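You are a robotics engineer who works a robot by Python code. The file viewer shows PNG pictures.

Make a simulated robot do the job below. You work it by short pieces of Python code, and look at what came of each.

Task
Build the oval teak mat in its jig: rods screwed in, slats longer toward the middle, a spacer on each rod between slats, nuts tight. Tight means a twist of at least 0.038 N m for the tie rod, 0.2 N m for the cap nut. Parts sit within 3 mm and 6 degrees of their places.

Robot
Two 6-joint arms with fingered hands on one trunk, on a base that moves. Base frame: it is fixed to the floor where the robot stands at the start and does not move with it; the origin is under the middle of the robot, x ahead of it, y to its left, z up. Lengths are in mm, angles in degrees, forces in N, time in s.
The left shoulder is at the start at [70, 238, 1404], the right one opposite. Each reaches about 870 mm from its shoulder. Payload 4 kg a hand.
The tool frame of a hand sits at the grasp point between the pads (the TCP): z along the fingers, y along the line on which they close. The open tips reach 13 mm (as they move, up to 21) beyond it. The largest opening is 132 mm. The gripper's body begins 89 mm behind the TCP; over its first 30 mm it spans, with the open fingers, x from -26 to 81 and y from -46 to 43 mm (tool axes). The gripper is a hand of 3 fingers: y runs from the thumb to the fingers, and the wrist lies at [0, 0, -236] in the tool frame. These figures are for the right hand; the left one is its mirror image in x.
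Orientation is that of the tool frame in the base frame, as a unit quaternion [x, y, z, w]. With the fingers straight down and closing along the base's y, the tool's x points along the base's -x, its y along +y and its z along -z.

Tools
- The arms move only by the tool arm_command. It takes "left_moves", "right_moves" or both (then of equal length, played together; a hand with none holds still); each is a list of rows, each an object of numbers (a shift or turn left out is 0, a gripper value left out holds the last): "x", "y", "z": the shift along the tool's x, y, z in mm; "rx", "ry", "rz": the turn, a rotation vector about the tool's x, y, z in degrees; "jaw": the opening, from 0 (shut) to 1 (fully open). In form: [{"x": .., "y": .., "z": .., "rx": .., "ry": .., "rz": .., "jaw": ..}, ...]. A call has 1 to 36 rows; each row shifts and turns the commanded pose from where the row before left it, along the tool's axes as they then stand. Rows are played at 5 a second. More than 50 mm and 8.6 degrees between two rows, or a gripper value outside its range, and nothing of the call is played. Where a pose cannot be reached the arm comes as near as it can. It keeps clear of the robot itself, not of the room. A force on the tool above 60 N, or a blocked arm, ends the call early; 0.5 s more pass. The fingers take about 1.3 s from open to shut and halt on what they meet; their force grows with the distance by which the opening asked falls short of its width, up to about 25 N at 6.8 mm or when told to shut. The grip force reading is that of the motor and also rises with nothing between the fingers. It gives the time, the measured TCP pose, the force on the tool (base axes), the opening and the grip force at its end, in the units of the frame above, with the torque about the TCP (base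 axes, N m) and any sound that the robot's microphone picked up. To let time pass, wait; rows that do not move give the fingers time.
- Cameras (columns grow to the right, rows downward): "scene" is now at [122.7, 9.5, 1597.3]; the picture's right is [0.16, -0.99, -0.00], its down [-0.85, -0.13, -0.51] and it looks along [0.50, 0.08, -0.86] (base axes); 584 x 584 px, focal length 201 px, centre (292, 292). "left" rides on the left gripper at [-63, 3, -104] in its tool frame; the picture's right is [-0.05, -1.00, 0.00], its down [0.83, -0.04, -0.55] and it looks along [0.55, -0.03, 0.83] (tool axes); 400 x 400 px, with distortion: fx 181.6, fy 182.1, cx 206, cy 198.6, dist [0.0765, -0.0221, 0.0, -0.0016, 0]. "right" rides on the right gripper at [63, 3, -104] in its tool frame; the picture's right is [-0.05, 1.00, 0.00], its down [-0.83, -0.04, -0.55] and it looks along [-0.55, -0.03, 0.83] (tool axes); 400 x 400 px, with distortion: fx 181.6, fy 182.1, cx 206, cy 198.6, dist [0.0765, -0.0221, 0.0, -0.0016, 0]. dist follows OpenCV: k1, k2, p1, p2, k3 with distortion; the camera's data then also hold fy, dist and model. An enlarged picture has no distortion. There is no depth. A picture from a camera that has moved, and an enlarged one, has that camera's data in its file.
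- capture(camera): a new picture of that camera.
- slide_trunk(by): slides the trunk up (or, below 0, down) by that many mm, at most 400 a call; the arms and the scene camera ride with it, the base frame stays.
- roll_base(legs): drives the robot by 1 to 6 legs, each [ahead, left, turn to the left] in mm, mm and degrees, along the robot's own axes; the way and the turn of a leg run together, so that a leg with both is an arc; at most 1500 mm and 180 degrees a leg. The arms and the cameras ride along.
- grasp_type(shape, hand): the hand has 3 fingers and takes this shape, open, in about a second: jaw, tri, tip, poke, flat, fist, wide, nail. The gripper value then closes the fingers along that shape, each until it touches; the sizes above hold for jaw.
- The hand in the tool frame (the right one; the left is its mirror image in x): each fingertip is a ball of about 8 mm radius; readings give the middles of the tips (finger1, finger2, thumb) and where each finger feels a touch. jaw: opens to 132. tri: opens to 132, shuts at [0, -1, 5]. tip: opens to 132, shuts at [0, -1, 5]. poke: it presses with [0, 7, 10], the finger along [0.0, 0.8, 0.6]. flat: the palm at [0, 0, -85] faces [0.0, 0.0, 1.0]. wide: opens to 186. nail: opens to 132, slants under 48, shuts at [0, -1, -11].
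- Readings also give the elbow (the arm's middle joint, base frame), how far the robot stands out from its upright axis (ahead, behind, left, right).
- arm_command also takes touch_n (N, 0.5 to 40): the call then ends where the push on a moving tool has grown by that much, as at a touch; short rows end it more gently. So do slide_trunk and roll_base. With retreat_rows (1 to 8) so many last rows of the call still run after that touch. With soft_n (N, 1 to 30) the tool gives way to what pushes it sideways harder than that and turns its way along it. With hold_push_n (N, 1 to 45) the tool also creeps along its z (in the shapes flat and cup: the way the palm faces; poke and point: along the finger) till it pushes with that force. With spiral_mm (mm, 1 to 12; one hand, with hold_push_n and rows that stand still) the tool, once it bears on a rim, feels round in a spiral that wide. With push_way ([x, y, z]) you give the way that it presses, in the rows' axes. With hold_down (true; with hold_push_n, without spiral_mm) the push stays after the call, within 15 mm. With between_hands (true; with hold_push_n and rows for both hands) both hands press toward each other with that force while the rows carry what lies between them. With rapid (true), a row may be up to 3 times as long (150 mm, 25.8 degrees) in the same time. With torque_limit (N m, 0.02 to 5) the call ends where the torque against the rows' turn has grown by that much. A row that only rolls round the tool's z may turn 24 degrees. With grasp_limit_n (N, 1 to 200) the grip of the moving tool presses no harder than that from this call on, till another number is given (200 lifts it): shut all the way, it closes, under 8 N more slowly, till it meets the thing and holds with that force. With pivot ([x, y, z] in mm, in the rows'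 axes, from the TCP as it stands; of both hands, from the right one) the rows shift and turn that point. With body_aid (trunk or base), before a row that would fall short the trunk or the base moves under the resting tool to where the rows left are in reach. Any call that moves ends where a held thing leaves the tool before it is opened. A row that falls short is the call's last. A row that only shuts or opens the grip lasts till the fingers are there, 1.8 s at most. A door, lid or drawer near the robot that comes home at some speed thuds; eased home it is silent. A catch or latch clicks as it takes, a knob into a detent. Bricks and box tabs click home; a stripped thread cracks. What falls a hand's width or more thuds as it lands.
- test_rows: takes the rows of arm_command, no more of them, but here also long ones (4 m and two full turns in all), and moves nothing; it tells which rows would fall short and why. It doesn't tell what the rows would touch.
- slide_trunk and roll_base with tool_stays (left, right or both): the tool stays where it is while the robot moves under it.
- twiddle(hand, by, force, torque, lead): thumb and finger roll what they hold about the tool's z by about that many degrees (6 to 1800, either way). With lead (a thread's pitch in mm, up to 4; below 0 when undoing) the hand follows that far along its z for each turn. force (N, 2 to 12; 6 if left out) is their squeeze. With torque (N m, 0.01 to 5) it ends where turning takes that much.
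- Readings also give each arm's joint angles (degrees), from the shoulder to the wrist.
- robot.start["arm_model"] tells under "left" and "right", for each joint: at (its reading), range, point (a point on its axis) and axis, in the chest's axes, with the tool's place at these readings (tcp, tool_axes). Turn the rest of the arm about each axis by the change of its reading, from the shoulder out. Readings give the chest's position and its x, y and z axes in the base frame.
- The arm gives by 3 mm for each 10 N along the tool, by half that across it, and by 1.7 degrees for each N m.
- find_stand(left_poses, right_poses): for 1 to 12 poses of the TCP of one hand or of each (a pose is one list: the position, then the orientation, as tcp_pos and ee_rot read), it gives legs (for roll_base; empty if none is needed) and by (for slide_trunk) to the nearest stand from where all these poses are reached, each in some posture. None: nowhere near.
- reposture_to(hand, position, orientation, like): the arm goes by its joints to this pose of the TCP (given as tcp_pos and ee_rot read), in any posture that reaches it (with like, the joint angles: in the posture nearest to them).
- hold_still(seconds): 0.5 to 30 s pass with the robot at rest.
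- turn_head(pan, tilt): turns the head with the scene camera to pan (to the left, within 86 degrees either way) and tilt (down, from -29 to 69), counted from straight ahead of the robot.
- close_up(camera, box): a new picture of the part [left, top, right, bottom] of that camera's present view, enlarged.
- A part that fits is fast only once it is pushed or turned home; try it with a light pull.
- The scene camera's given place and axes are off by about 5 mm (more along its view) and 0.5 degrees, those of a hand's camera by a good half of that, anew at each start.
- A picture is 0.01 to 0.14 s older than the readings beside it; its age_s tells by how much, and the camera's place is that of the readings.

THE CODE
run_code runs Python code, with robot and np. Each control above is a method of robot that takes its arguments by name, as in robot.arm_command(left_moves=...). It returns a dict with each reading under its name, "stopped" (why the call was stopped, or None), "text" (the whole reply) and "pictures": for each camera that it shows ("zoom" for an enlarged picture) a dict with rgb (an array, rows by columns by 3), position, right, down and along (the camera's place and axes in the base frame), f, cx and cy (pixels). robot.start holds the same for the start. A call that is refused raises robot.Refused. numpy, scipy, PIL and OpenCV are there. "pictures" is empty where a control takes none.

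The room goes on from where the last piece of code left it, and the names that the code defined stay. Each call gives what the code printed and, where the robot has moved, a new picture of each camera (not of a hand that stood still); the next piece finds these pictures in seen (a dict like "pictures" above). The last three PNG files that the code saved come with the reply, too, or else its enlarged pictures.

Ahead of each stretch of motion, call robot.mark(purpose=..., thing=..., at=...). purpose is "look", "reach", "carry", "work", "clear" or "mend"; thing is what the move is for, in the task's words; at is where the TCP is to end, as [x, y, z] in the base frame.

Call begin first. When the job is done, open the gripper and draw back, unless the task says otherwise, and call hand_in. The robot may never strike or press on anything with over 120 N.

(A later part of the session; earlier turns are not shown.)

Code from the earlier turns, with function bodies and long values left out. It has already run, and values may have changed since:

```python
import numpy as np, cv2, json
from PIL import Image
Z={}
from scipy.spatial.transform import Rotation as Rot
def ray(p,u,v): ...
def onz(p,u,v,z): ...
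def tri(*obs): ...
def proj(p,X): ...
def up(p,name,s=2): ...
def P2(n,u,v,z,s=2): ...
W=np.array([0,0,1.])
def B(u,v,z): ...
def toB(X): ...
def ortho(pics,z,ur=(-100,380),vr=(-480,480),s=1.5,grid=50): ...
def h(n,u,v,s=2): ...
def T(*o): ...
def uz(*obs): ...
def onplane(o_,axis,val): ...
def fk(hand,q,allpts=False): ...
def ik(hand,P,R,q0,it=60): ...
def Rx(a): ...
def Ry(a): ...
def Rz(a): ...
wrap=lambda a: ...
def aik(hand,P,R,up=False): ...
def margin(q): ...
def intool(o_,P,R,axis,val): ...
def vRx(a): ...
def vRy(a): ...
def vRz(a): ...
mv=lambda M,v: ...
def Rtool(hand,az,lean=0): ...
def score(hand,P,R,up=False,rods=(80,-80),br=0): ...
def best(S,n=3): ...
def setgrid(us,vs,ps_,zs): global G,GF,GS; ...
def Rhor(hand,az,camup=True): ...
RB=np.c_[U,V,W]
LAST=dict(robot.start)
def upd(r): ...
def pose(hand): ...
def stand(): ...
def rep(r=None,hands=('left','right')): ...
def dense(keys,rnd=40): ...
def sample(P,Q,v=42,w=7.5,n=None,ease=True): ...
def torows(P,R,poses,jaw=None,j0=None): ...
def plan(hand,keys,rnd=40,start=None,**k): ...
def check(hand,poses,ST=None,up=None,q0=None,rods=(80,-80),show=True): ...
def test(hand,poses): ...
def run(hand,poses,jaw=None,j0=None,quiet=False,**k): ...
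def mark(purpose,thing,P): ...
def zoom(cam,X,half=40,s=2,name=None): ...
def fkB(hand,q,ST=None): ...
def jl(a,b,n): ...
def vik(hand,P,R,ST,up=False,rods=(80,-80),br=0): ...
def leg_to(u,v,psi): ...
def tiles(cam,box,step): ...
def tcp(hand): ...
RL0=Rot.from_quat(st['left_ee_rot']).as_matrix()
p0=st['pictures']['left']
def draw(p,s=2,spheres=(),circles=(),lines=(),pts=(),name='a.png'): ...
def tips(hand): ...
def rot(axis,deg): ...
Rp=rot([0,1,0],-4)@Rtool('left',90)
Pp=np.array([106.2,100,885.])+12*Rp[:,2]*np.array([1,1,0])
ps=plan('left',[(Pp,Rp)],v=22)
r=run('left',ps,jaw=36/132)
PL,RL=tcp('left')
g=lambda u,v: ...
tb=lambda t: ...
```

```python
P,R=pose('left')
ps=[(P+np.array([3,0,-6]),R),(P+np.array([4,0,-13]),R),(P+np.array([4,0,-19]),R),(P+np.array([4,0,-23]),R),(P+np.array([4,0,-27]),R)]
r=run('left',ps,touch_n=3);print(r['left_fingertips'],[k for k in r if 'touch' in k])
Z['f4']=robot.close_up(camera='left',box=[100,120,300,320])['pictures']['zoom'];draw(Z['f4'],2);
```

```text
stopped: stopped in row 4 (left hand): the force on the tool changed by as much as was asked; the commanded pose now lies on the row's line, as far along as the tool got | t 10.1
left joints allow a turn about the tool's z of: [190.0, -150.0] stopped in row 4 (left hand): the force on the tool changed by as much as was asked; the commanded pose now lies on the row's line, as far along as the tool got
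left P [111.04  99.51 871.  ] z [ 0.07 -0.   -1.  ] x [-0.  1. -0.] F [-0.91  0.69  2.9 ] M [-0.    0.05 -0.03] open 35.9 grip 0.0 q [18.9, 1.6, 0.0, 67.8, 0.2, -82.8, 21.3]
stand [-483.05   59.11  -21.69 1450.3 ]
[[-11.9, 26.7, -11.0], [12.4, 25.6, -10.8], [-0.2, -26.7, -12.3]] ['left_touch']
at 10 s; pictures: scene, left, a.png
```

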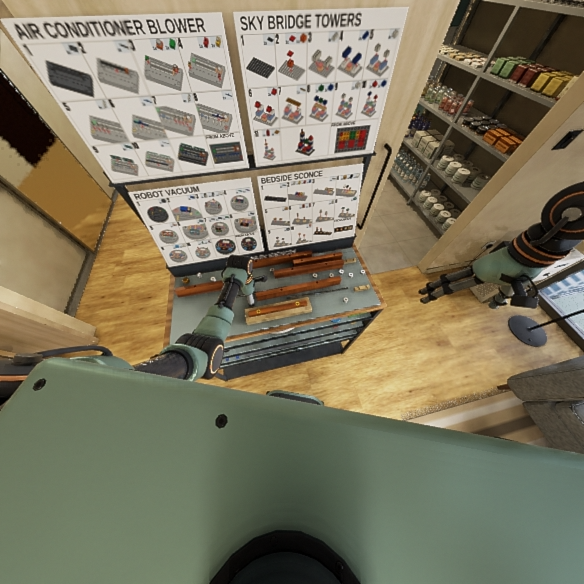

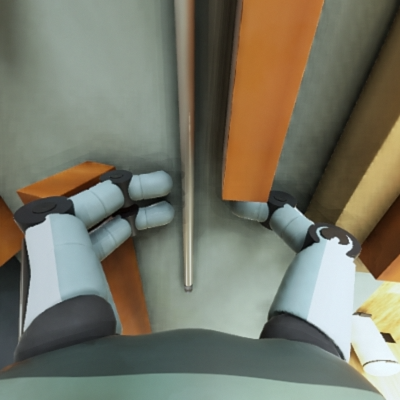

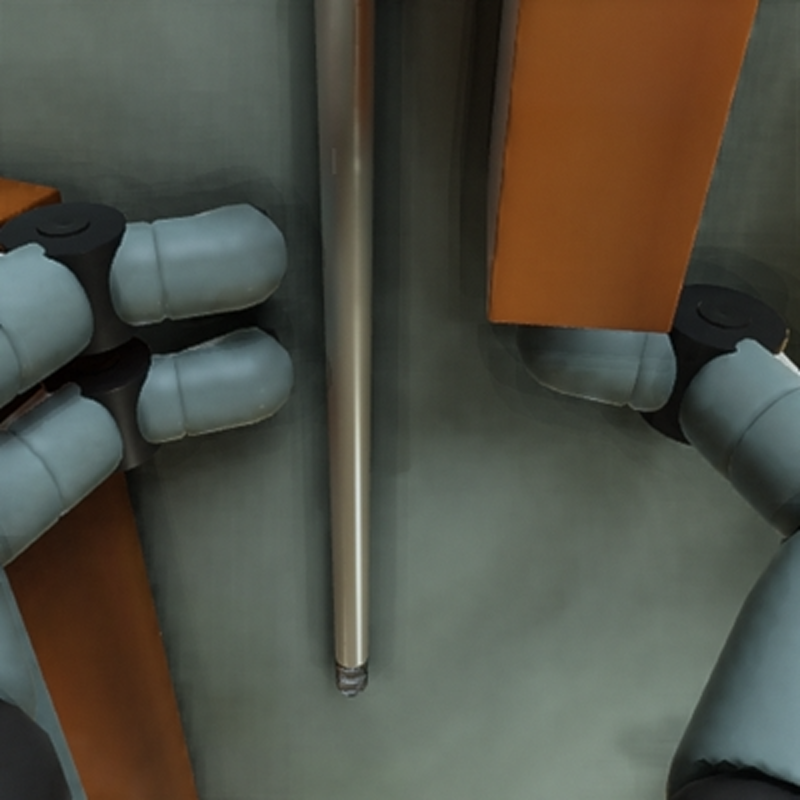

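```python
print(r['left_touch'])
PL,RL=tcp('left')
for z in (866,869,872,875):
    a,b=toB(onz(*h('f4',322,250),z)),toB(onz(*h('f4',373,250),z));print(z,a,b,a[0]-b[0])
print([toB(t) for t in tips('left')])
print('A corners',[toB(onz(*h('f4',*p),z)) for z in (905.5,910) for p in [(490,322),(670,331)]])
print(T(h('f4',490,322),h('f1',449,184)),T(h('f4',490,322),(Z['a'],119,225-0)))
print(r['text'])
```

```text
[None, None, [0.5, -28.1, -2.9]]
866 [128.45  97.92 866.  ] [119.65  97.12 866.  ] 8.79792727420849
869 [127.86  96.25 869.  ] [119.3   95.47 869.  ] 8.560786377329535
872 [127.27  94.59 872.  ] [118.95  93.83 872.  ] 8.323645480450566
875 [126.69  92.92 875.  ] [118.6   92.19 875.  ] 8.086504583571639
[array([136.9 ,  87.62, 883.86]), array([135.81, 111.92, 883.57]), array([ 83.54,  99.31, 881.39])]
A corners [array([101.27,  83.69, 905.5 ]), array([ 80.74,  82.87, 905.5 ]), array([101.6 ,  80.71, 910.  ]), array([ 82.36,  79.95, 910.  ])]
(array([101.06,  80.48, 910.48]), [0.6, 0.6]) (array([ 91.95,  86.14, 888.03]), [11.3, 11.3])
clock: 10.1
left_tcp_pos: [518.1, 114.2, 871.0]
left_ee_rot: [0.561, 0.827, 0.029, 0.02]
left_force: [-1.1, 0.3, 2.9]
left_moment: [-0.02, 0.05, -0.03]
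left_opening: 35.9
left_grasp_force: 0.0
left_shape: nail
left_fingertips: [[-11.9, 26.7, -11.0], [12.4, 25.6, -10.8], [-0.2, -26.7, -12.3]]
left_touch: [-, -, [0.5, -28.1, -2.9]]
left_joint angles: [18.9, 1.6, 0.0, 67.8, 0.2, -82.8, 21.3]
left_elbow: [186.3, 103.3, 1155.5]
right_tcp_pos: [384.0, -468.1, 1250.5]
right_ee_rot: [0.001, 1.0, 0.001, -0.001]
right_force: [0.0, 0.1, 0.1]
right_moment: [-0.01, 0.02, -0.02]
right_opening: 131.6
right_grasp_force: 0.0
right_shape: jaw
right_fingertips: [[12.4, 74.2, 5.2], [-12.0, 73.9, 4.9], [-0.1, -74.9, 4.4]]
right_joint angles: [-16.9, 146.1, 0.0, 126.0, -48.4, 45.4, 117.3]
right_elbow: [159.8, -557.1, 1696.8]
left joints allow a turn about the tool's z of: [190.0, -150.0]
trunk travel left (down, up): [-895.0, 45.0]
robot x, y, heading: [-19.0, -142.9, 0.0]
stands out: [607.0, 242.0, 302.0, 492.0]
chest position: [-13.2, -141.1, 1450.3]
chest axes: [[1.0, -0.0018, -0.002], [0.0018, 1.0, 0.0004], [0.002, -0.0004, 1.0]]
head pan, tilt: [9.0, 59.3]
stopped in row 4 (left hand): the force on the tool changed by as much as was asked; the commanded pose now lies on the row's line, as far along as the tool got
at 10 s; pictures: none, as the robot has not moved
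```

```python
ZT=871.5;ZB=916.5;RTOP=1198.
mark('reach','tie rod',(110,100,869))
P,R=pose('left')
ps=[(P+np.array([-1,0,-.7]),rot([0,1,0],1.5)@R),(P+np.array([-1.5,0,-1.4]),rot([0,1,0],3)@R)]
rows=torows(P,R,ps);rows[0]['jaw']=29/132;rows[1]['jaw']=22/132
rows+=[{},{},{'jaw':0},{},{}]
r=robot.arm_command(left_moves=rows,hold_push_n=3,grasp_limit_n=6);rep(r,('left',));print(r['left_fingertips'],r['left_touch'])
Z['f5']=robot.close_up(camera='left',box=[130,130,280,280])['pictures']['zoom'];draw(Z['f5'],2);
```

```text
stopped: None | t 15.0
left joints allow a turn about the tool's z of: [190.0, -150.0]
left P [108.7   99.58 870.6 ] z [ 0.02 -0.   -1.  ] x [ 0.  1. -0.] F [ 1.32 -0.2   4.  ] M [-0.02 -0.01  0.04] open 5.2 grip 6.0 q [20.8, 2.0, 0.0, 64.9, 1.5, -84.3, 21.0]
stand [-483.05   59.11  -21.69 1450.3 ]
[[-11.3, 10.0, -12.1], [11.2, 9.7, -11.7], [0.3, -10.2, -13.2]] [[-14.3, 4.8, -6.6], [9.2, 4.0, -5.9], [4.2, -2.9, -6.9]]
at 15 s; pictures: scene, left, a.png
```

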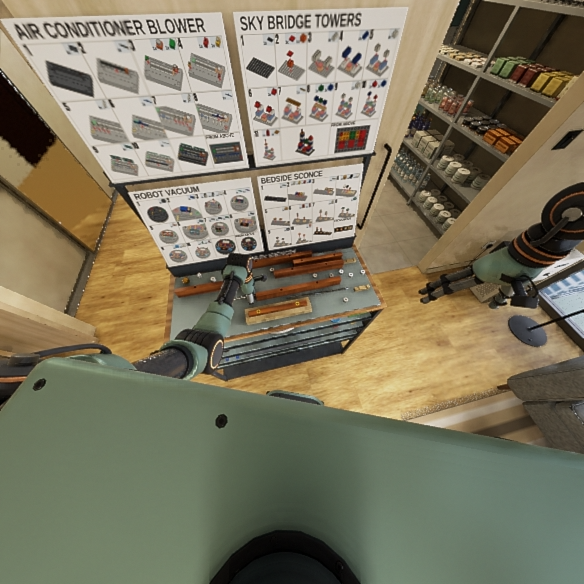

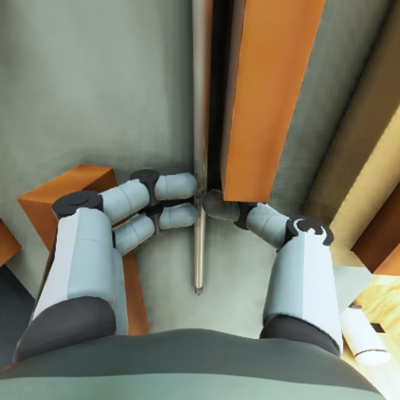

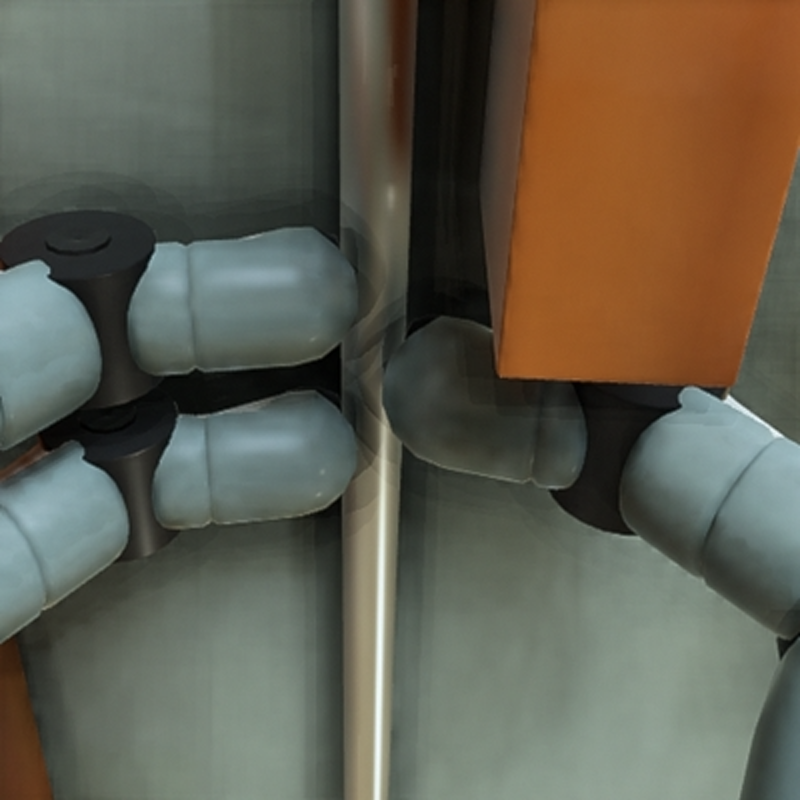

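```python
P,R=pose('left')
mark('carry','tie rod',(110,100,940))
ps=[(P+np.array([0,0,z]),R) for z in (5,13,21,29,40,55,70)]
r=run('left',ps);print(r['left_fingertips'],r['left_touch'])
Z['f5']=robot.close_up(camera='left',box=[130,130,280,280])['pictures']['zoom'];draw(Z['f5'],2);
zoom('scene',(110,80,940),48,name='b.png');
```

```text
stopped: stopped in row 7 (left hand): the held thing left the tool; the commanded pose is now the measured one | t 17.1
left joints allow a turn about the tool's z of: [190.0, -150.0] stopped in row 7 (left hand): the held thing left the tool; the commanded pose is now the measured one
left P [107.95 101.49 936.8 ] z [ 0.02 -0.   -1.  ] x [ 0.  1. -0.] F [ 0.11 -0.26  0.5 ] M [ 0.01 -0.03  0.  ] open 0.5 grip 6.5 q [19.7, 2.5, 0.0, 78.8, 2.1, -97.1, 21.2]
stand [-483.05   59.11  -21.69 1449.4 ]
Traceback (most recent call last):
  File "code33", line 5, in <module>
    r=run('left',ps);print(r['left_fingertips'],r['left_touch'])
                                                ~^^^^^^^^^^^^^^
KeyError: 'left_touch'
at 17 s; pictures: scene, left
```

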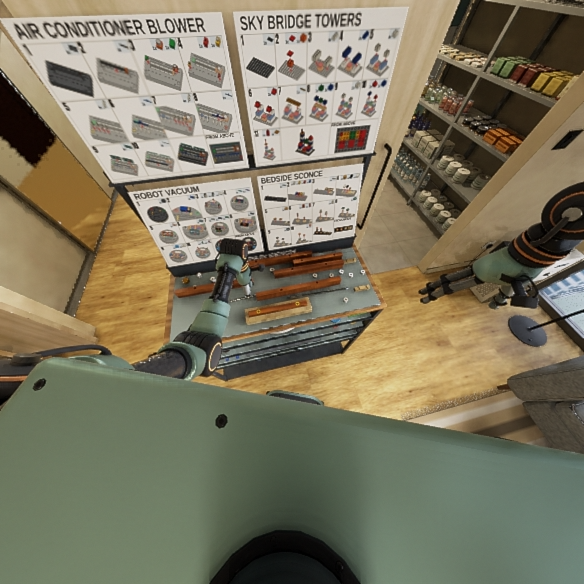

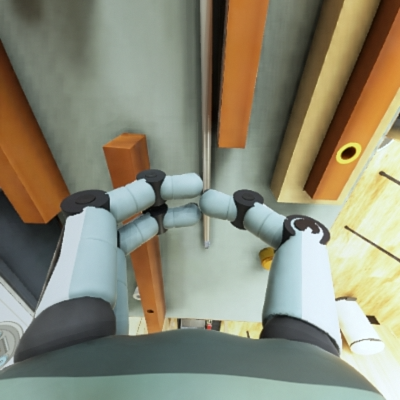

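```python
print(r['left_fingertips'])
Z['f6']=robot.close_up(camera='left',box=[80,0,340,260])['pictures']['zoom'];draw(Z['f6'],3,spheres=[(t,8) for t in tips('left')]);
Z['f7']=robot.close_up(camera='left',box=[170,165,240,235])['pictures']['zoom'];draw(Z['f7'],2,name='b.png');
Z['s9']=robot.close_up(camera='scene',box=[215,250,311,346])['pictures']['zoom'];up(Z['s9'],'c.png')
```

```text
[[-11.9, 7.3, -12.3], [11.6, 6.7, -12.5], [-0.2, -6.5, -12.9]]
at 17 s; pictures: a.png, b.png, c.png
```

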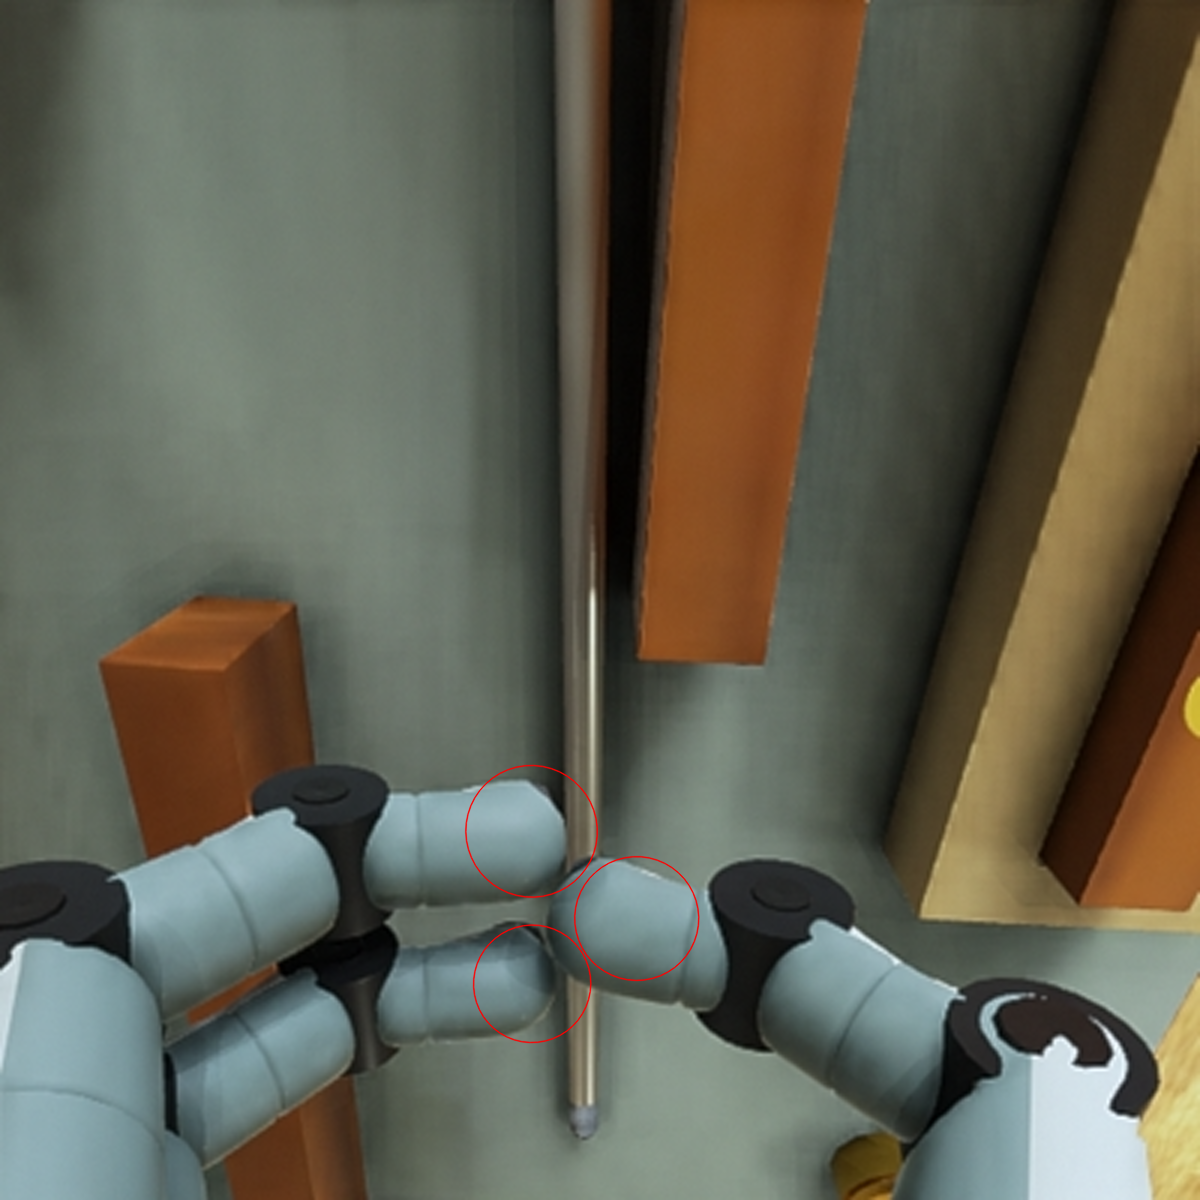

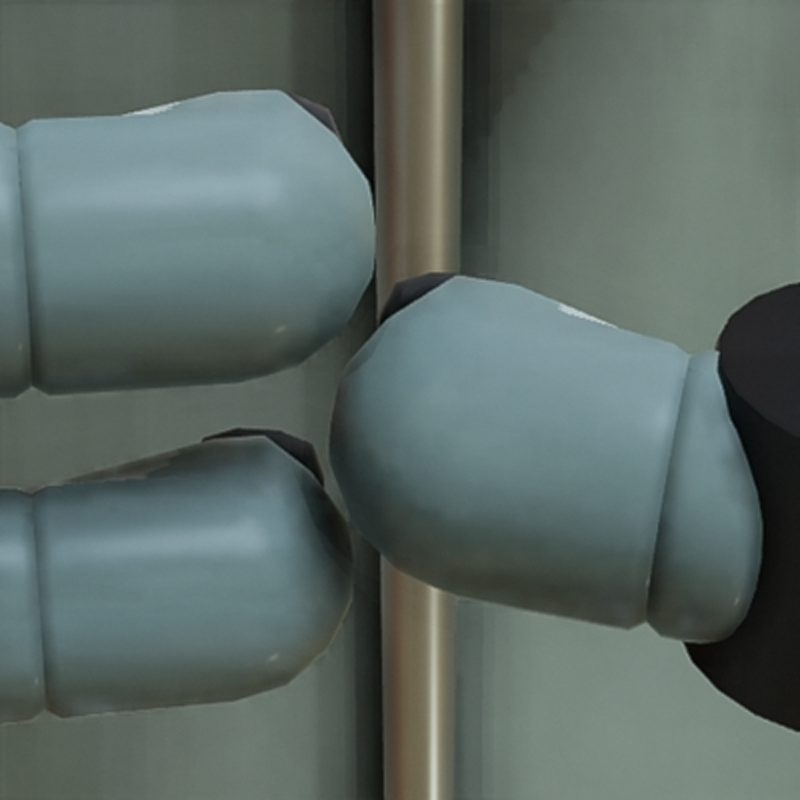

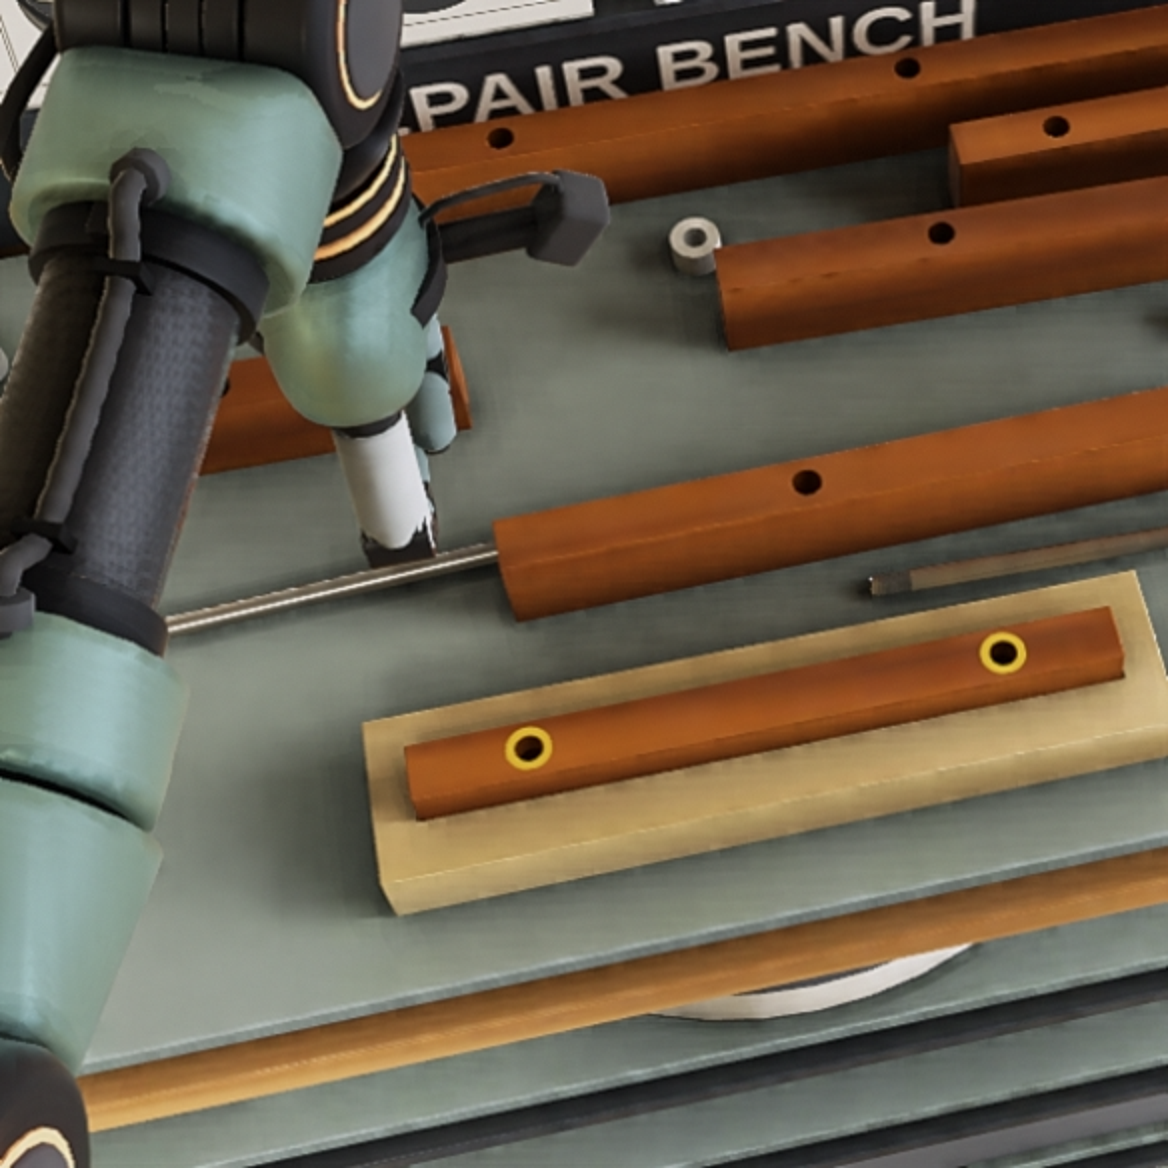

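```python
np.set_printoptions(precision=2,suppress=True,linewidth=170)
def camR(p): return np.c_[p['right'],p['down'],p['along']]
M0=RL0.T@camR(p0);print(M0.round(4))
for n,tp in (('l1',[199.16,82.43,985.8]),('l8',[132.26,-44.1,1032.]),('f1',[111.09,100.99,936.8]),('f3',[105.87,100.06,884.3]),('f4',[111.04,99.51,871.]),('f5',[108.7,99.58,870.6]),('f6',[107.95,101.49,936.8])):
    p=Z[n];Rt=camR(p)@M0.T
    print(n,toB(p['position']),'cam in tool',Rt.T@(p['position']-B(*tp)),'tool z',(RB.T@Rt[:,2]).round(4))
g=lambda u,v:h('f6',u,v,3)
print('rod',[toB(onz(*g(*p),875.5)) for p in [(583,5),(583,700),(584,1100),(584,1137)]])
print('A',[toB(onz(*g(*p),911.5)) for p in [(641,660),(765,664)]])
```

```text
[[-0.05  0.83  0.55]
 [-1.   -0.04 -0.03]
 [-0.   -0.56  0.83]]
l1 [ 258.92   62.21 1091.7 ] cam in tool [ -62.79    3.5  -106.02] tool z [-0.  0. -1.]
l8 [ 193.06  -64.41 1135.9 ] cam in tool [ -63.67    3.99 -104.08] tool z [-0.  0. -1.]
f1 [ 113.53   37.6  1041.7 ] cam in tool [ -63.08    2.18 -105.1 ] tool z [-0.  0. -1.]
f3 [101.52  37.43 991.1 ] cam in tool [ -62.85    3.49 -106.69] tool z [ 0.07 -0.   -1.  ]
f4 [106.61  36.16 977.3 ] cam in tool [ -63.46    3.05 -106.28] tool z [ 0.07 -0.   -1.  ]
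f5 [110.68  36.37 974.9 ] cam in tool [ -63.43    4.48 -104.08] tool z [ 0.02 -0.   -1.  ]
f6 [ 109.32   38.1  1042.3 ] cam in tool [ -63.59    3.99 -105.33] tool z [ 0.02 -0.   -1.  ]
rod [array([114.75,   1.58, 875.5 ]), array([109.63, 100.03, 875.5 ]), array([103.53, 212.3 , 875.5 ]), array([102.76, 226.9 , 875.5 ])]
A [array([101.09,  79.83, 911.5 ]), array([ 82.25,  79.35, 911.5 ])]
at 17 s; pictures: none, as the robot has not moved
```

```python
mark('mend','tie rod',(107,93,868))
Rg=Rtool('left',93)
ps=plan('left',[((107,93,900),Rg),((107,93,878),Rg)],v=20,rnd=10)
r=run('left',ps,jaw=18/132,quiet=True)
P=np.array([107,93,878.])
rows=[{'z':3},{'z':3},{'z':3},{'z':2},{'z':2},{'z':2}]
r=robot.arm_command(left_moves=rows,touch_n=4);rep(r,('left',));print(r['left_fingertips'],r.get('left_touch'))
Z['f4']=robot.close_up(camera='left',box=[130,130,280,280])['pictures']['zoom'];draw(Z['f4'],2);
```

```text
stopped: stopped in row 6 (left hand): the force on the tool changed by as much as was asked; the commanded pose now lies on the row's line, as far along as the tool got | t 20.4
left joints allow a turn about the tool's z of: [190.0, -140.0] stopped in row 6 (left hand): the force on the tool changed by as much as was asked; the commanded pose now lies on the row's line, as far along as the tool got
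left P [107.7   94.38 867.8 ] z [ 0.  0. -1.] x [-0.06  1.    0.  ] F [-0.17 -0.15  0.5 ] M [ 0.02  0.01 -0.01] open 17.2 grip 0.0 q [22.2, 1.3, 0.0, 62.7, 1.1, -84.8, 24.3]
stand [-483.05   59.11  -21.69 1449.2 ]
[[-11.6, 17.6, -10.8], [12.3, 16.5, -11.1], [-0.7, -18.4, -12.0]] [None, None, [0.2, -17.9, -3.0]]
at 20 s; pictures: scene, left, a.png
```

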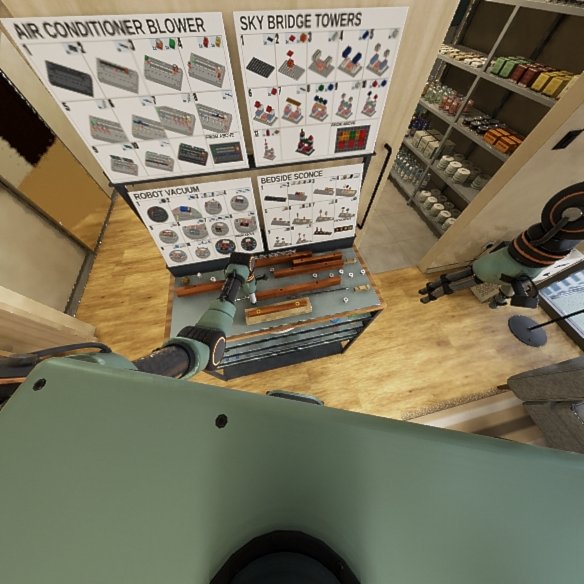

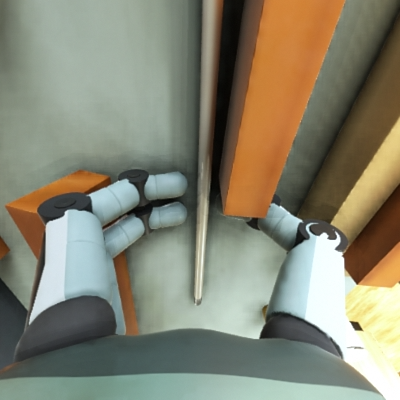

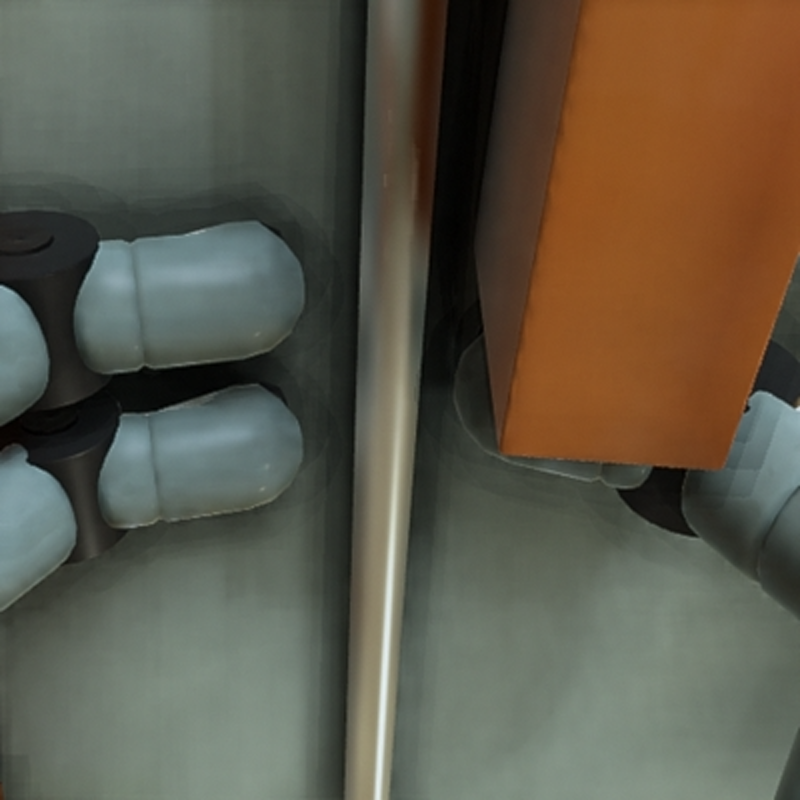

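```python
r=robot.arm_command(left_moves=[{}]*5+[{'jaw':0},{},{}],hold_push_n=5,grasp_limit_n=12);rep(r,('left',));print(r['left_fingertips'],r.get('left_touch'))
Z['f5']=robot.close_up(camera='left',box=[165,165,240,240])['pictures']['zoom'];draw(Z['f5'],2);
```

```text
stopped: None | t 22.5
left joints allow a turn about the tool's z of: [190.0, -140.0]
left P [109.17  93.47 869.5 ] z [ 0.01  0.   -1.  ] x [-0.06  1.    0.  ] F [0.56 0.32 4.6 ] M [-0.03 -0.05  0.  ] open 5.0 grip 12.6 q [22.4, 1.3, 0.0, 62.3, 1.0, -84.3, 24.3]
stand [-483.02   59.2   -21.69 1449.9 ]
[[-12.2, 8.3, -11.1], [12.0, 8.4, -10.9], [-0.6, -13.1, -12.5]] [[-11.8, 4.4, -5.4], [11.4, 6.6, -5.5], [0.1, -9.0, -6.1]]
at 23 s; pictures: scene, left, a.png
```

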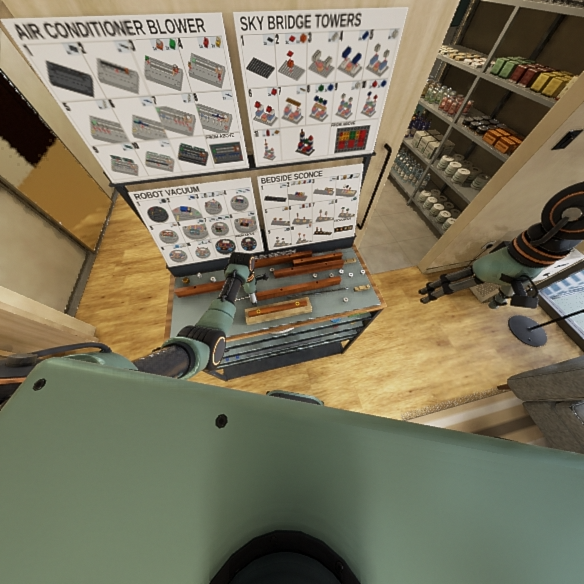

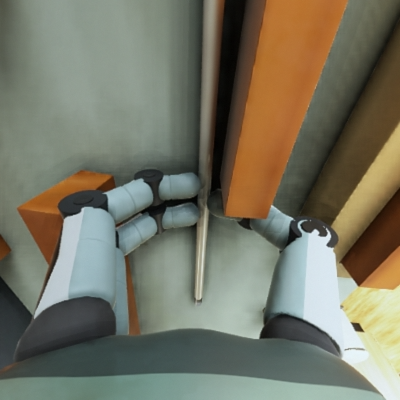

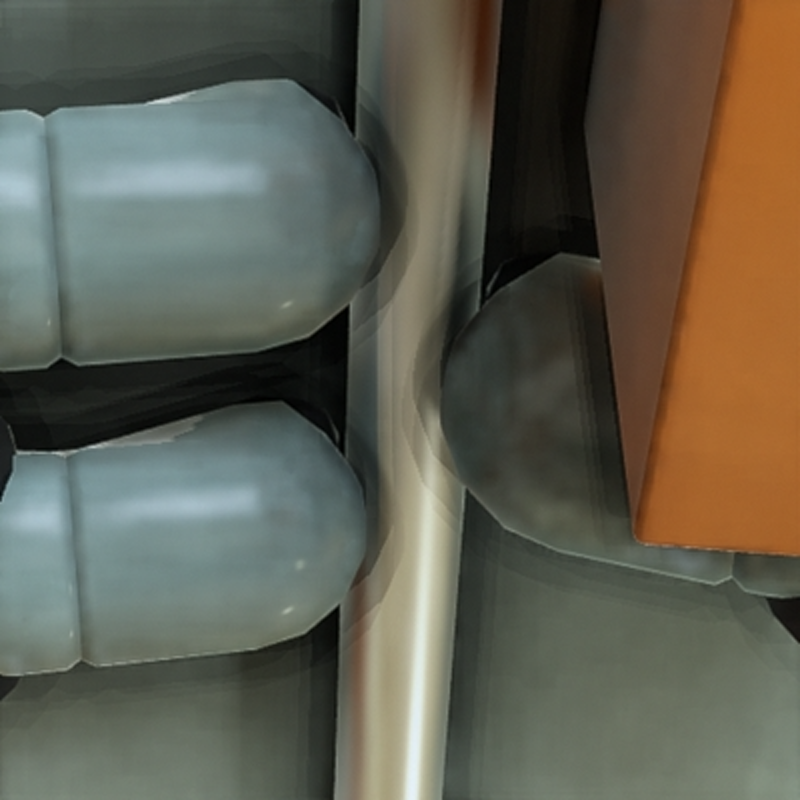

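```python
mark('carry','tie rod',(108,93,890))
r=robot.arm_command(left_moves=[{'z':-3},{'z':-5},{'z':-7},{'z':-6}]);rep(r,('left',));print(r['left_fingertips'],r.get('left_touch'))
Z['f5']=robot.close_up(camera='left',box=[165,165,240,240])['pictures']['zoom'];draw(Z['f5'],2);
```

```text
stopped: None | t 24.0
left joints allow a turn about the tool's z of: [190.0, -140.0]
left P [107.09  93.65 886.6 ] z [ 0.  0. -1.] x [-0.05  1.    0.  ] F [-0.35 -0.07 -1.4 ] M [ 0.01 -0.01 -0.02] open 0.8 grip 12.0 q [21.3, 1.4, 0.0, 67.2, 1.1, -88.5, 24.4]
stand [-483.05   59.11  -21.69 1449.2 ]
[[-12.2, 8.3, -11.1], [12.0, 8.4, -10.9], [0.4, -10.8, -12.0]] [[-13.0, 2.4, -4.1], [11.9, 1.1, -4.2], [-1.2, -4.7, -3.9]]
at 24 s; pictures: scene, left, a.png
```

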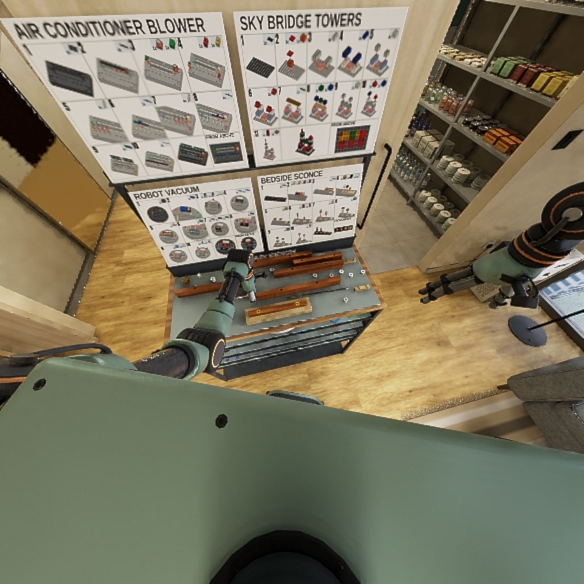

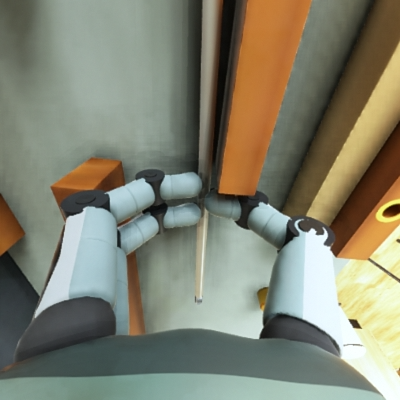

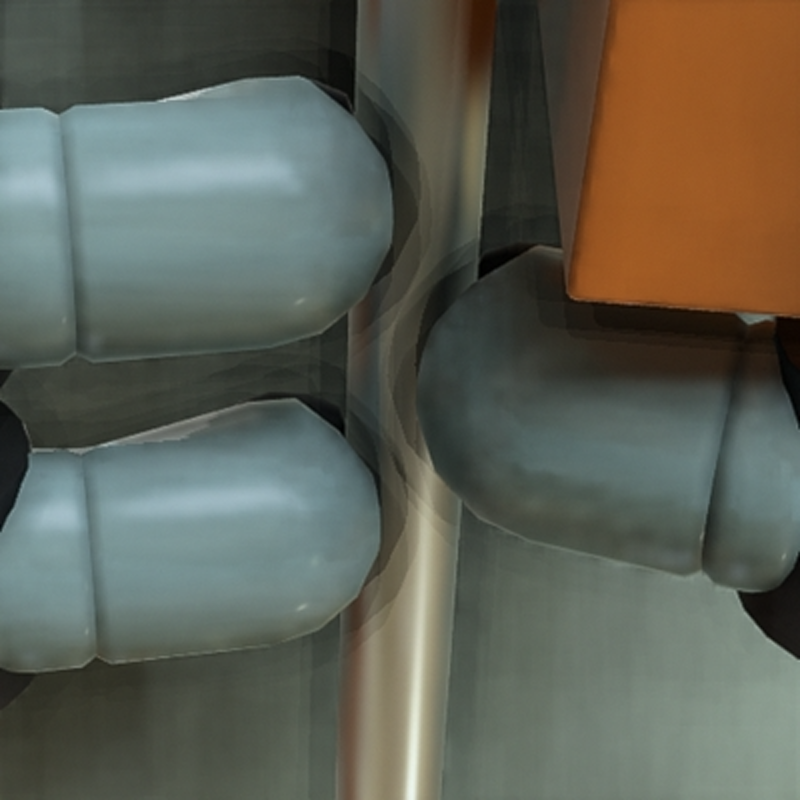

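```python
r=robot.hold_still(seconds=1.5);rep(r,('left',));print(r['left_fingertips'],r.get('left_touch'))
Z['f6']=robot.close_up(camera='left',box=[165,165,240,240])['pictures']['zoom'];draw(Z['f6'],2);
```

```text
stopped: None | t 25.5
left P [106.28  92.15 887.3 ] z [ 0.  0. -1.] x [-0.05  1.    0.  ] F [ 1.62  0.   -1.2 ] M [-0.01  0.    0.  ] open 0.7 grip 11.7 q [21.5, 1.3, 0.0, 67.2, 1.1, -88.5, 24.4]
stand [-483.05   59.11  -21.69 1449.2 ]
[[-12.2, 8.3, -11.1], [12.0, 8.4, -10.9], [0.4, -10.8, -12.0]] [[-13.0, 1.6, -4.2], [10.1, 2.3, -5.5], [-0.6, -4.3, -3.4]]
at 25 s; pictures: scene, a.png
```

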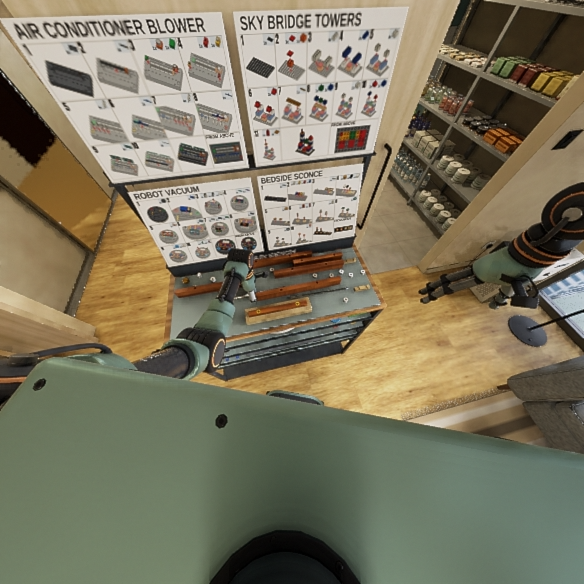

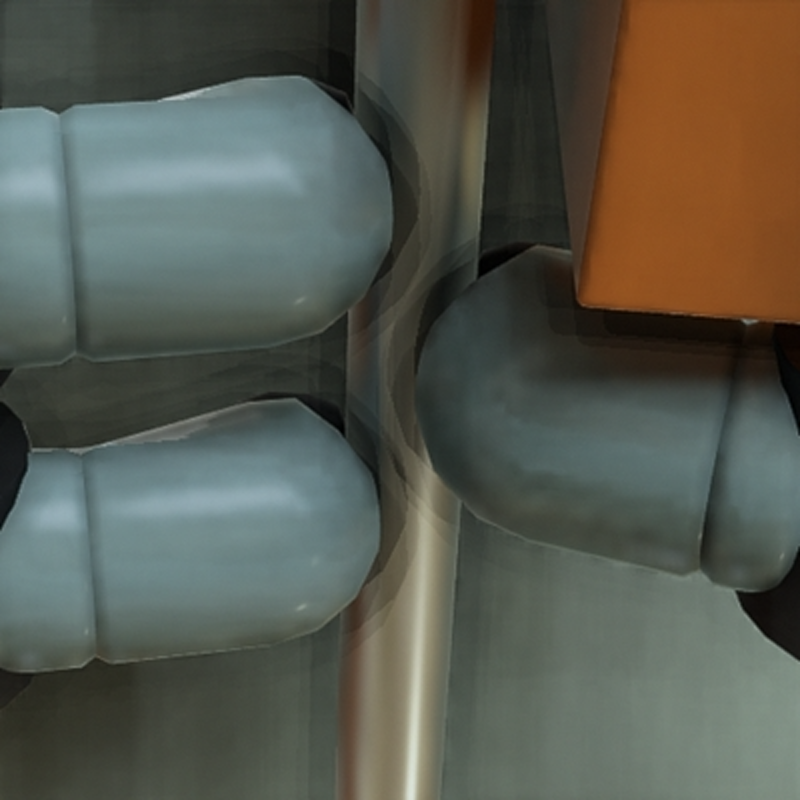

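```python
def ikq(hand,P,R,ST=None,q0=None,up=None):
    ST=stand() if ST is None else np.array(ST,float);q=np.array(LAST[hand+'_joint angles'] if q0 is None else q0);up=q[1]>90 if up is None else up
    c=[vik(hand,np.array(P,float),R,ST[None],up,(),br) for br in (0,1)];return min(c,key=lambda x:np.abs(x[0][0]-q).sum())[0][0]
def restand(P,R,A,Bs):
    """pose that is, at stand Bs, where (P,R) is to the robot at stand A"""
    Q=Rz(Bs[2]-A[2]);return np.array([Bs[0],Bs[1],Bs[3]])+Q@(np.array(P,float)-np.array([A[0],A[1],A[3]])),Q@R
S1=np.array([-665,135,0,1449.5])
Rh=Rhor('left',-60,False)
Pf,Rf=restand((2,77,1105),Rh,S1,stand());print(Pf)
P,R=pose('left')
q1=ikq('left',P+[0,0,75],R);q2=ikq('left',Pf,Rf,q0=[30,-9,0,43,94,-55,160]);print(q1,q2)
mid=[]
for t in np.linspace(0,1,9)[1:-1]:
    p,r_=fkB('left',q1+(q2-q1)*t);mid.append((p,r_));print(p,r_[:,2],'low end',p-156*r_[:,0],'high end',p+134*r_[:,0])
ps=plan('left',[(P+[0,0,75],R),(Pf,Rf)],v=28,w=5.5,rnd=40);o=check('left',ps,rods=());print(o[::3]);print([round((p-156*r_[:,0])[2]) for p,r_ in ps])
test('left',ps)
```

```text
[ 115.29 -241.29 1104.7 ]
[  22.41    1.45    0.     78.86    1.27 -101.21   24.51] [ 27.93  -9.76   0.    52.1   88.13 -54.51 168.29]
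[100.04  30.44 954.9 ] [-0.03 -0.21 -0.98] low end [ 152.08 -113.53  984.88] high end [ 55.33 154.11 929.15]
[ 92.13 -29.66 958.87] [-0.06 -0.42 -0.91] low end [ 187.81 -143.76 1005.37] high end [  9.94  68.35 918.93]
[ 84.94 -85.32 973.25] [-0.08 -0.6  -0.79] low end [ 217.26 -157.17 1014.07] high end [-28.71 -23.6  938.18]
[  80.68 -134.2   995.96] [-0.09 -0.76 -0.65] low end [ 233.93 -161.41 1006.43] high end [ -50.96 -110.83  986.96]
[  81.04 -174.66 1024.04] [-0.07 -0.88 -0.48] low end [ 231.86 -166.09  985.1 ] high end [ -48.51 -182.01 1057.49]
[  87.   -205.85 1053.96] [-0.03 -0.95 -0.3 ] low end [ 208.38 -179.42  959.6 ] high end [ -17.26 -228.56 1135.02]
[  98.68 -227.8  1082.02] [ 0.05 -0.99 -0.14] low end [ 166.46 -205.17  943.34] high end [  40.46 -247.24 1201.13]
left 36 rows; min margin -20.3 (row 16) clearance -55, max jump 354; end q [ 28. -10.   0.  52.  88. -55. 168.]
[[ 106.28   92.15  901.12   22.3     1.28   67.95    1.09  -90.19   24.33   17.95   82.82    1.69]
 [ 106.66   78.13  968.29   19.88   -1.71   83.44   -3.98  -98.5    19.33   12.43   62.21    4.48]
 [ 107.49   47.32  981.44   14.19   -8.9    91.42  -14.34  -89.66    6.99    1.66   12.19    4.22]
 [ 108.32   16.51  994.6     8.34  -15.62   96.82  -21.38  -77.31   -6.04   -8.42  -36.44    4.43]
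 [ 109.16  -14.31 1007.76    2.86  -20.74   99.78  -23.49  -63.    -19.82  -16.11  -55.      4.86]
 [ 109.99  -45.12 1020.92   -1.3   -23.32  100.45  -19.39  -48.86  -35.51  -19.98  -55.      5.56]
 [ 110.82  -75.93 1034.08   -3.33  -23.14   98.94   -7.61  -36.92  -55.46  -19.71  -55.      7.32]
 [ 111.65 -106.74 1047.24   -2.83  -20.88   95.35   13.59  -29.1   -82.81  -16.32  -55.     10.07]
 [ 112.49 -137.56 1060.4     0.17  -17.65   89.76   41.54  -27.5  -116.36  -11.48  -54.45   11.33]
 [ 113.32 -168.37 1073.56    5.52  -14.43   82.08   65.19  -32.26 -146.25   -6.65  -37.15    9.04]
 [ 114.15 -199.18 1086.72   13.16  -11.84   71.98   79.33  -40.84 -168.18   -2.76   -3.2     6.58]
 [ 114.98 -229.99 1099.88   23.34  -10.15   58.45   86.54  -50.82  174.44   -2.44   46.41  354.43]]
[901, 929, 956, 967, 969, 971, 973, 973, 973, 973, 972, 971, 969, 967, 964, 961, 959, 956, 953, 950, 947, 944, 942, 939, 937, 936, 935, 935, 935, 935, 937, 938, 941, 944, 947, 949]
left hand would fall short: row 8, 9, 10, 11, 12, 13, 14, 15, 16, 17, 18, 19, 20, 21, 22, 23, 24, 25 (row 8: the arm would meet the robot's body; short by 8.0 mm and 4.0 degrees; another posture of the arm reaches the last pose; with body_aid the robot looks for a place from which the rows are in reach)
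left fingertips at the last pose, as now bent (base frame): [[635.0, -194.0, 1093.0], [635.0, -194.0, 1117.0], [651.0, -183.0, 1105.0]]
at 25 s; pictures: scene
```

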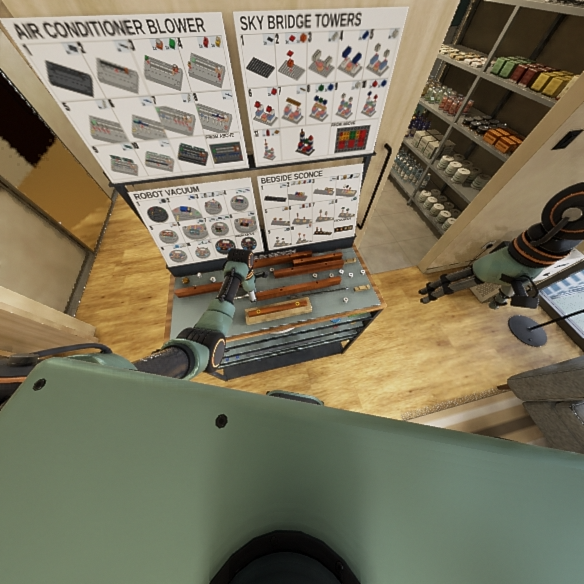

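```python
Pf,Rf=restand((2,77,1097),Rh,S1,stand())
q2=ikq('left',Pf,Rf,q0=[30,-9,0,43,94,-55,160])
q1=ikq('left',P+[0,0,85],R);print(q1,q2)
def jpath(hand,qa,qb,Pa,Ra,Pb,Rb,n=12,bump=0,shape=None):
    """joint-space line, with the model's small end errors blended out"""
    ea=Pa-fkB(hand,qa)[0];eb=Pb-fkB(hand,qb)[0];out=[]
    for t in np.linspace(0,1,n+1)[1:]:
        tt=t if shape is None else t**np.array(shape)
        p,r_=fkB(hand,qa+(qb-qa)*tt);out.append((p+ea*(1-t)+eb*t+W*bump*np.sin(np.pi*t),r_))
    out[-1]=(np.array(Pb,float),Rb);return out
keys=[(P+[0,0,85],R)]+jpath('left',q1,q2,P+[0,0,85],R,Pf,Rf,n=10,bump=25,shape=[1,1.5,1,1,1,1,1])
ps=plan('left',keys,v=28,w=6.5,rnd=30);o=check('left',ps,rods=());print(o[::3])
print([round((p-156*r_[:,0])[2]) for p,r_ in ps]);print([round((p+134*r_[:,0])[2]) for p,r_ in ps]);print([round((p+r_@[-92,0,-125])[2]) for p,r_ in ps])
test('left',ps[:36])
```

```text
[  22.63    1.48    0.     80.35    1.31 -102.92   24.53] [ 28.53  -9.59   0.    49.67  89.64 -54.51 166.03]
left 35 rows; min margin 4.5 (row 34) clearance 70, max jump 6; end q [ 29. -10.   0.  50.  90. -55. 166.]
[[ 106.28   92.15  901.04   22.3     1.28   67.93    1.09  -90.17   24.33   17.95   82.82    1.67]
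 [ 105.69   77.57  971.85   23.08    1.4    79.53    4.52 -101.98   29.64   13.02   85.88    4.81]
 [ 102.38   26.99  973.5    23.95    0.87   77.26   15.04  -97.75   46.85   17.25   86.56    5.65]
 [  97.21  -21.64  982.1    24.58    0.04   75.11   24.75  -93.38   63.26   17.12   85.47    5.39]
 [  92.18  -66.33  995.64   25.07   -0.95   72.88   33.75  -88.77   78.9    15.85   83.39    5.13]
 [  88.56 -106.12 1012.18   25.46   -2.05   70.46   42.16  -83.9    93.73   14.39   80.79    4.85]
 [  87.13 -140.61 1029.97   25.82   -3.21   67.76   50.15  -78.85  107.71   12.8    78.02    4.57]
 [  88.21 -169.79 1047.55   26.19   -4.42   64.76   57.9   -73.71  120.84   11.15   75.36    4.26]
 [  91.81 -193.92 1063.75   26.6    -5.67   61.45   65.56  -68.6   133.14    9.46   73.04    3.95]
 [  97.73 -213.47 1077.69   27.09   -6.95   57.84   73.29  -63.65  144.66    7.77   71.28    3.68]
 [ 105.61 -228.92 1088.73   27.72   -8.24   53.94   81.21  -58.98  155.47    6.12   70.38    3.5 ]
 [ 114.19 -239.9  1095.81   28.49   -9.4    50.03   88.76  -55.06  164.79    4.73   70.74    2.61]]
[901, 928, 956, 980, 989, 998, 1007, 1014, 1021, 1027, 1032, 1035, 1036, 1037, 1035, 1033, 1029, 1024, 1019, 1012, 1005, 997, 989, 982, 974, 966, 960, 953, 948, 944, 941, 939, 939, 940, 941]
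[901, 929, 956, 965, 956, 949, 945, 942, 942, 943, 947, 953, 961, 970, 981, 994, 1008, 1024, 1040, 1056, 1074, 1091, 1108, 1125, 1141, 1157, 1171, 1184, 1196, 1207, 1215, 1222, 1227, 1230, 1231]
[1026, 1053, 1081, 1102, 1106, 1110, 1114, 1117, 1120, 1122, 1122, 1122, 1121, 1119, 1116, 1112, 1107, 1102, 1095, 1089, 1081, 1074, 1066, 1058, 1051, 1043, 1036, 1029, 1023, 1018, 1013, 1009, 1006, 1005, 1005]
every row is in reach
left fingertips at the last pose, as now bent (base frame): [[635.0, -194.0, 1085.0], [635.0, -194.0, 1109.0], [651.0, -183.0, 1097.0]]
at 25 s; pictures: scene
```

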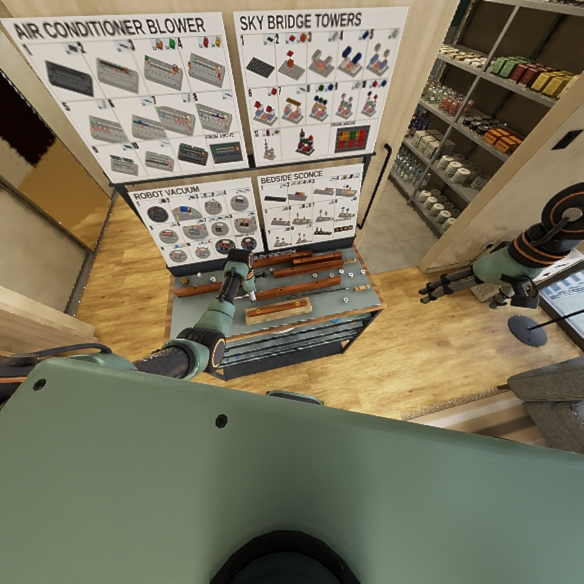

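```python
ps2=[(P+[0,0,7],R),(P+[0,0,20],R),(P+[0,0,38],R)]+ps[2:]
print(len(ps2))
mark('carry','tie rod',Pf)
r=run('left',ps2);print(r['left_fingertips'],r.get('left_touch'))
```

```text
36
stopped: None | t 34.0
left joints allow a turn about the tool's z of: [340.0, 0.0]
left P [ 115.92 -240.79 1097.8 ] z [ 0.14 -0.99  0.  ] x [0. 0. 1.] F [ 0.09  0.5  -0.9 ] M [-0.01 -0.02  0.02] open 0.3 grip 12.1 q [26.6, -9.7, 0.0, 53.2, 88.6, -54.6, 167.8]
stand [-483.05   59.11  -21.69 1449.8 ]
[[-12.2, 8.3, -11.1], [12.0, 8.4, -10.9], [0.4, -10.8, -12.0]] [[-11.4, 2.5, -5.0], [12.2, 1.9, -4.8], [0.0, -4.9, -3.8]]
at 34 s; pictures: scene, left
```

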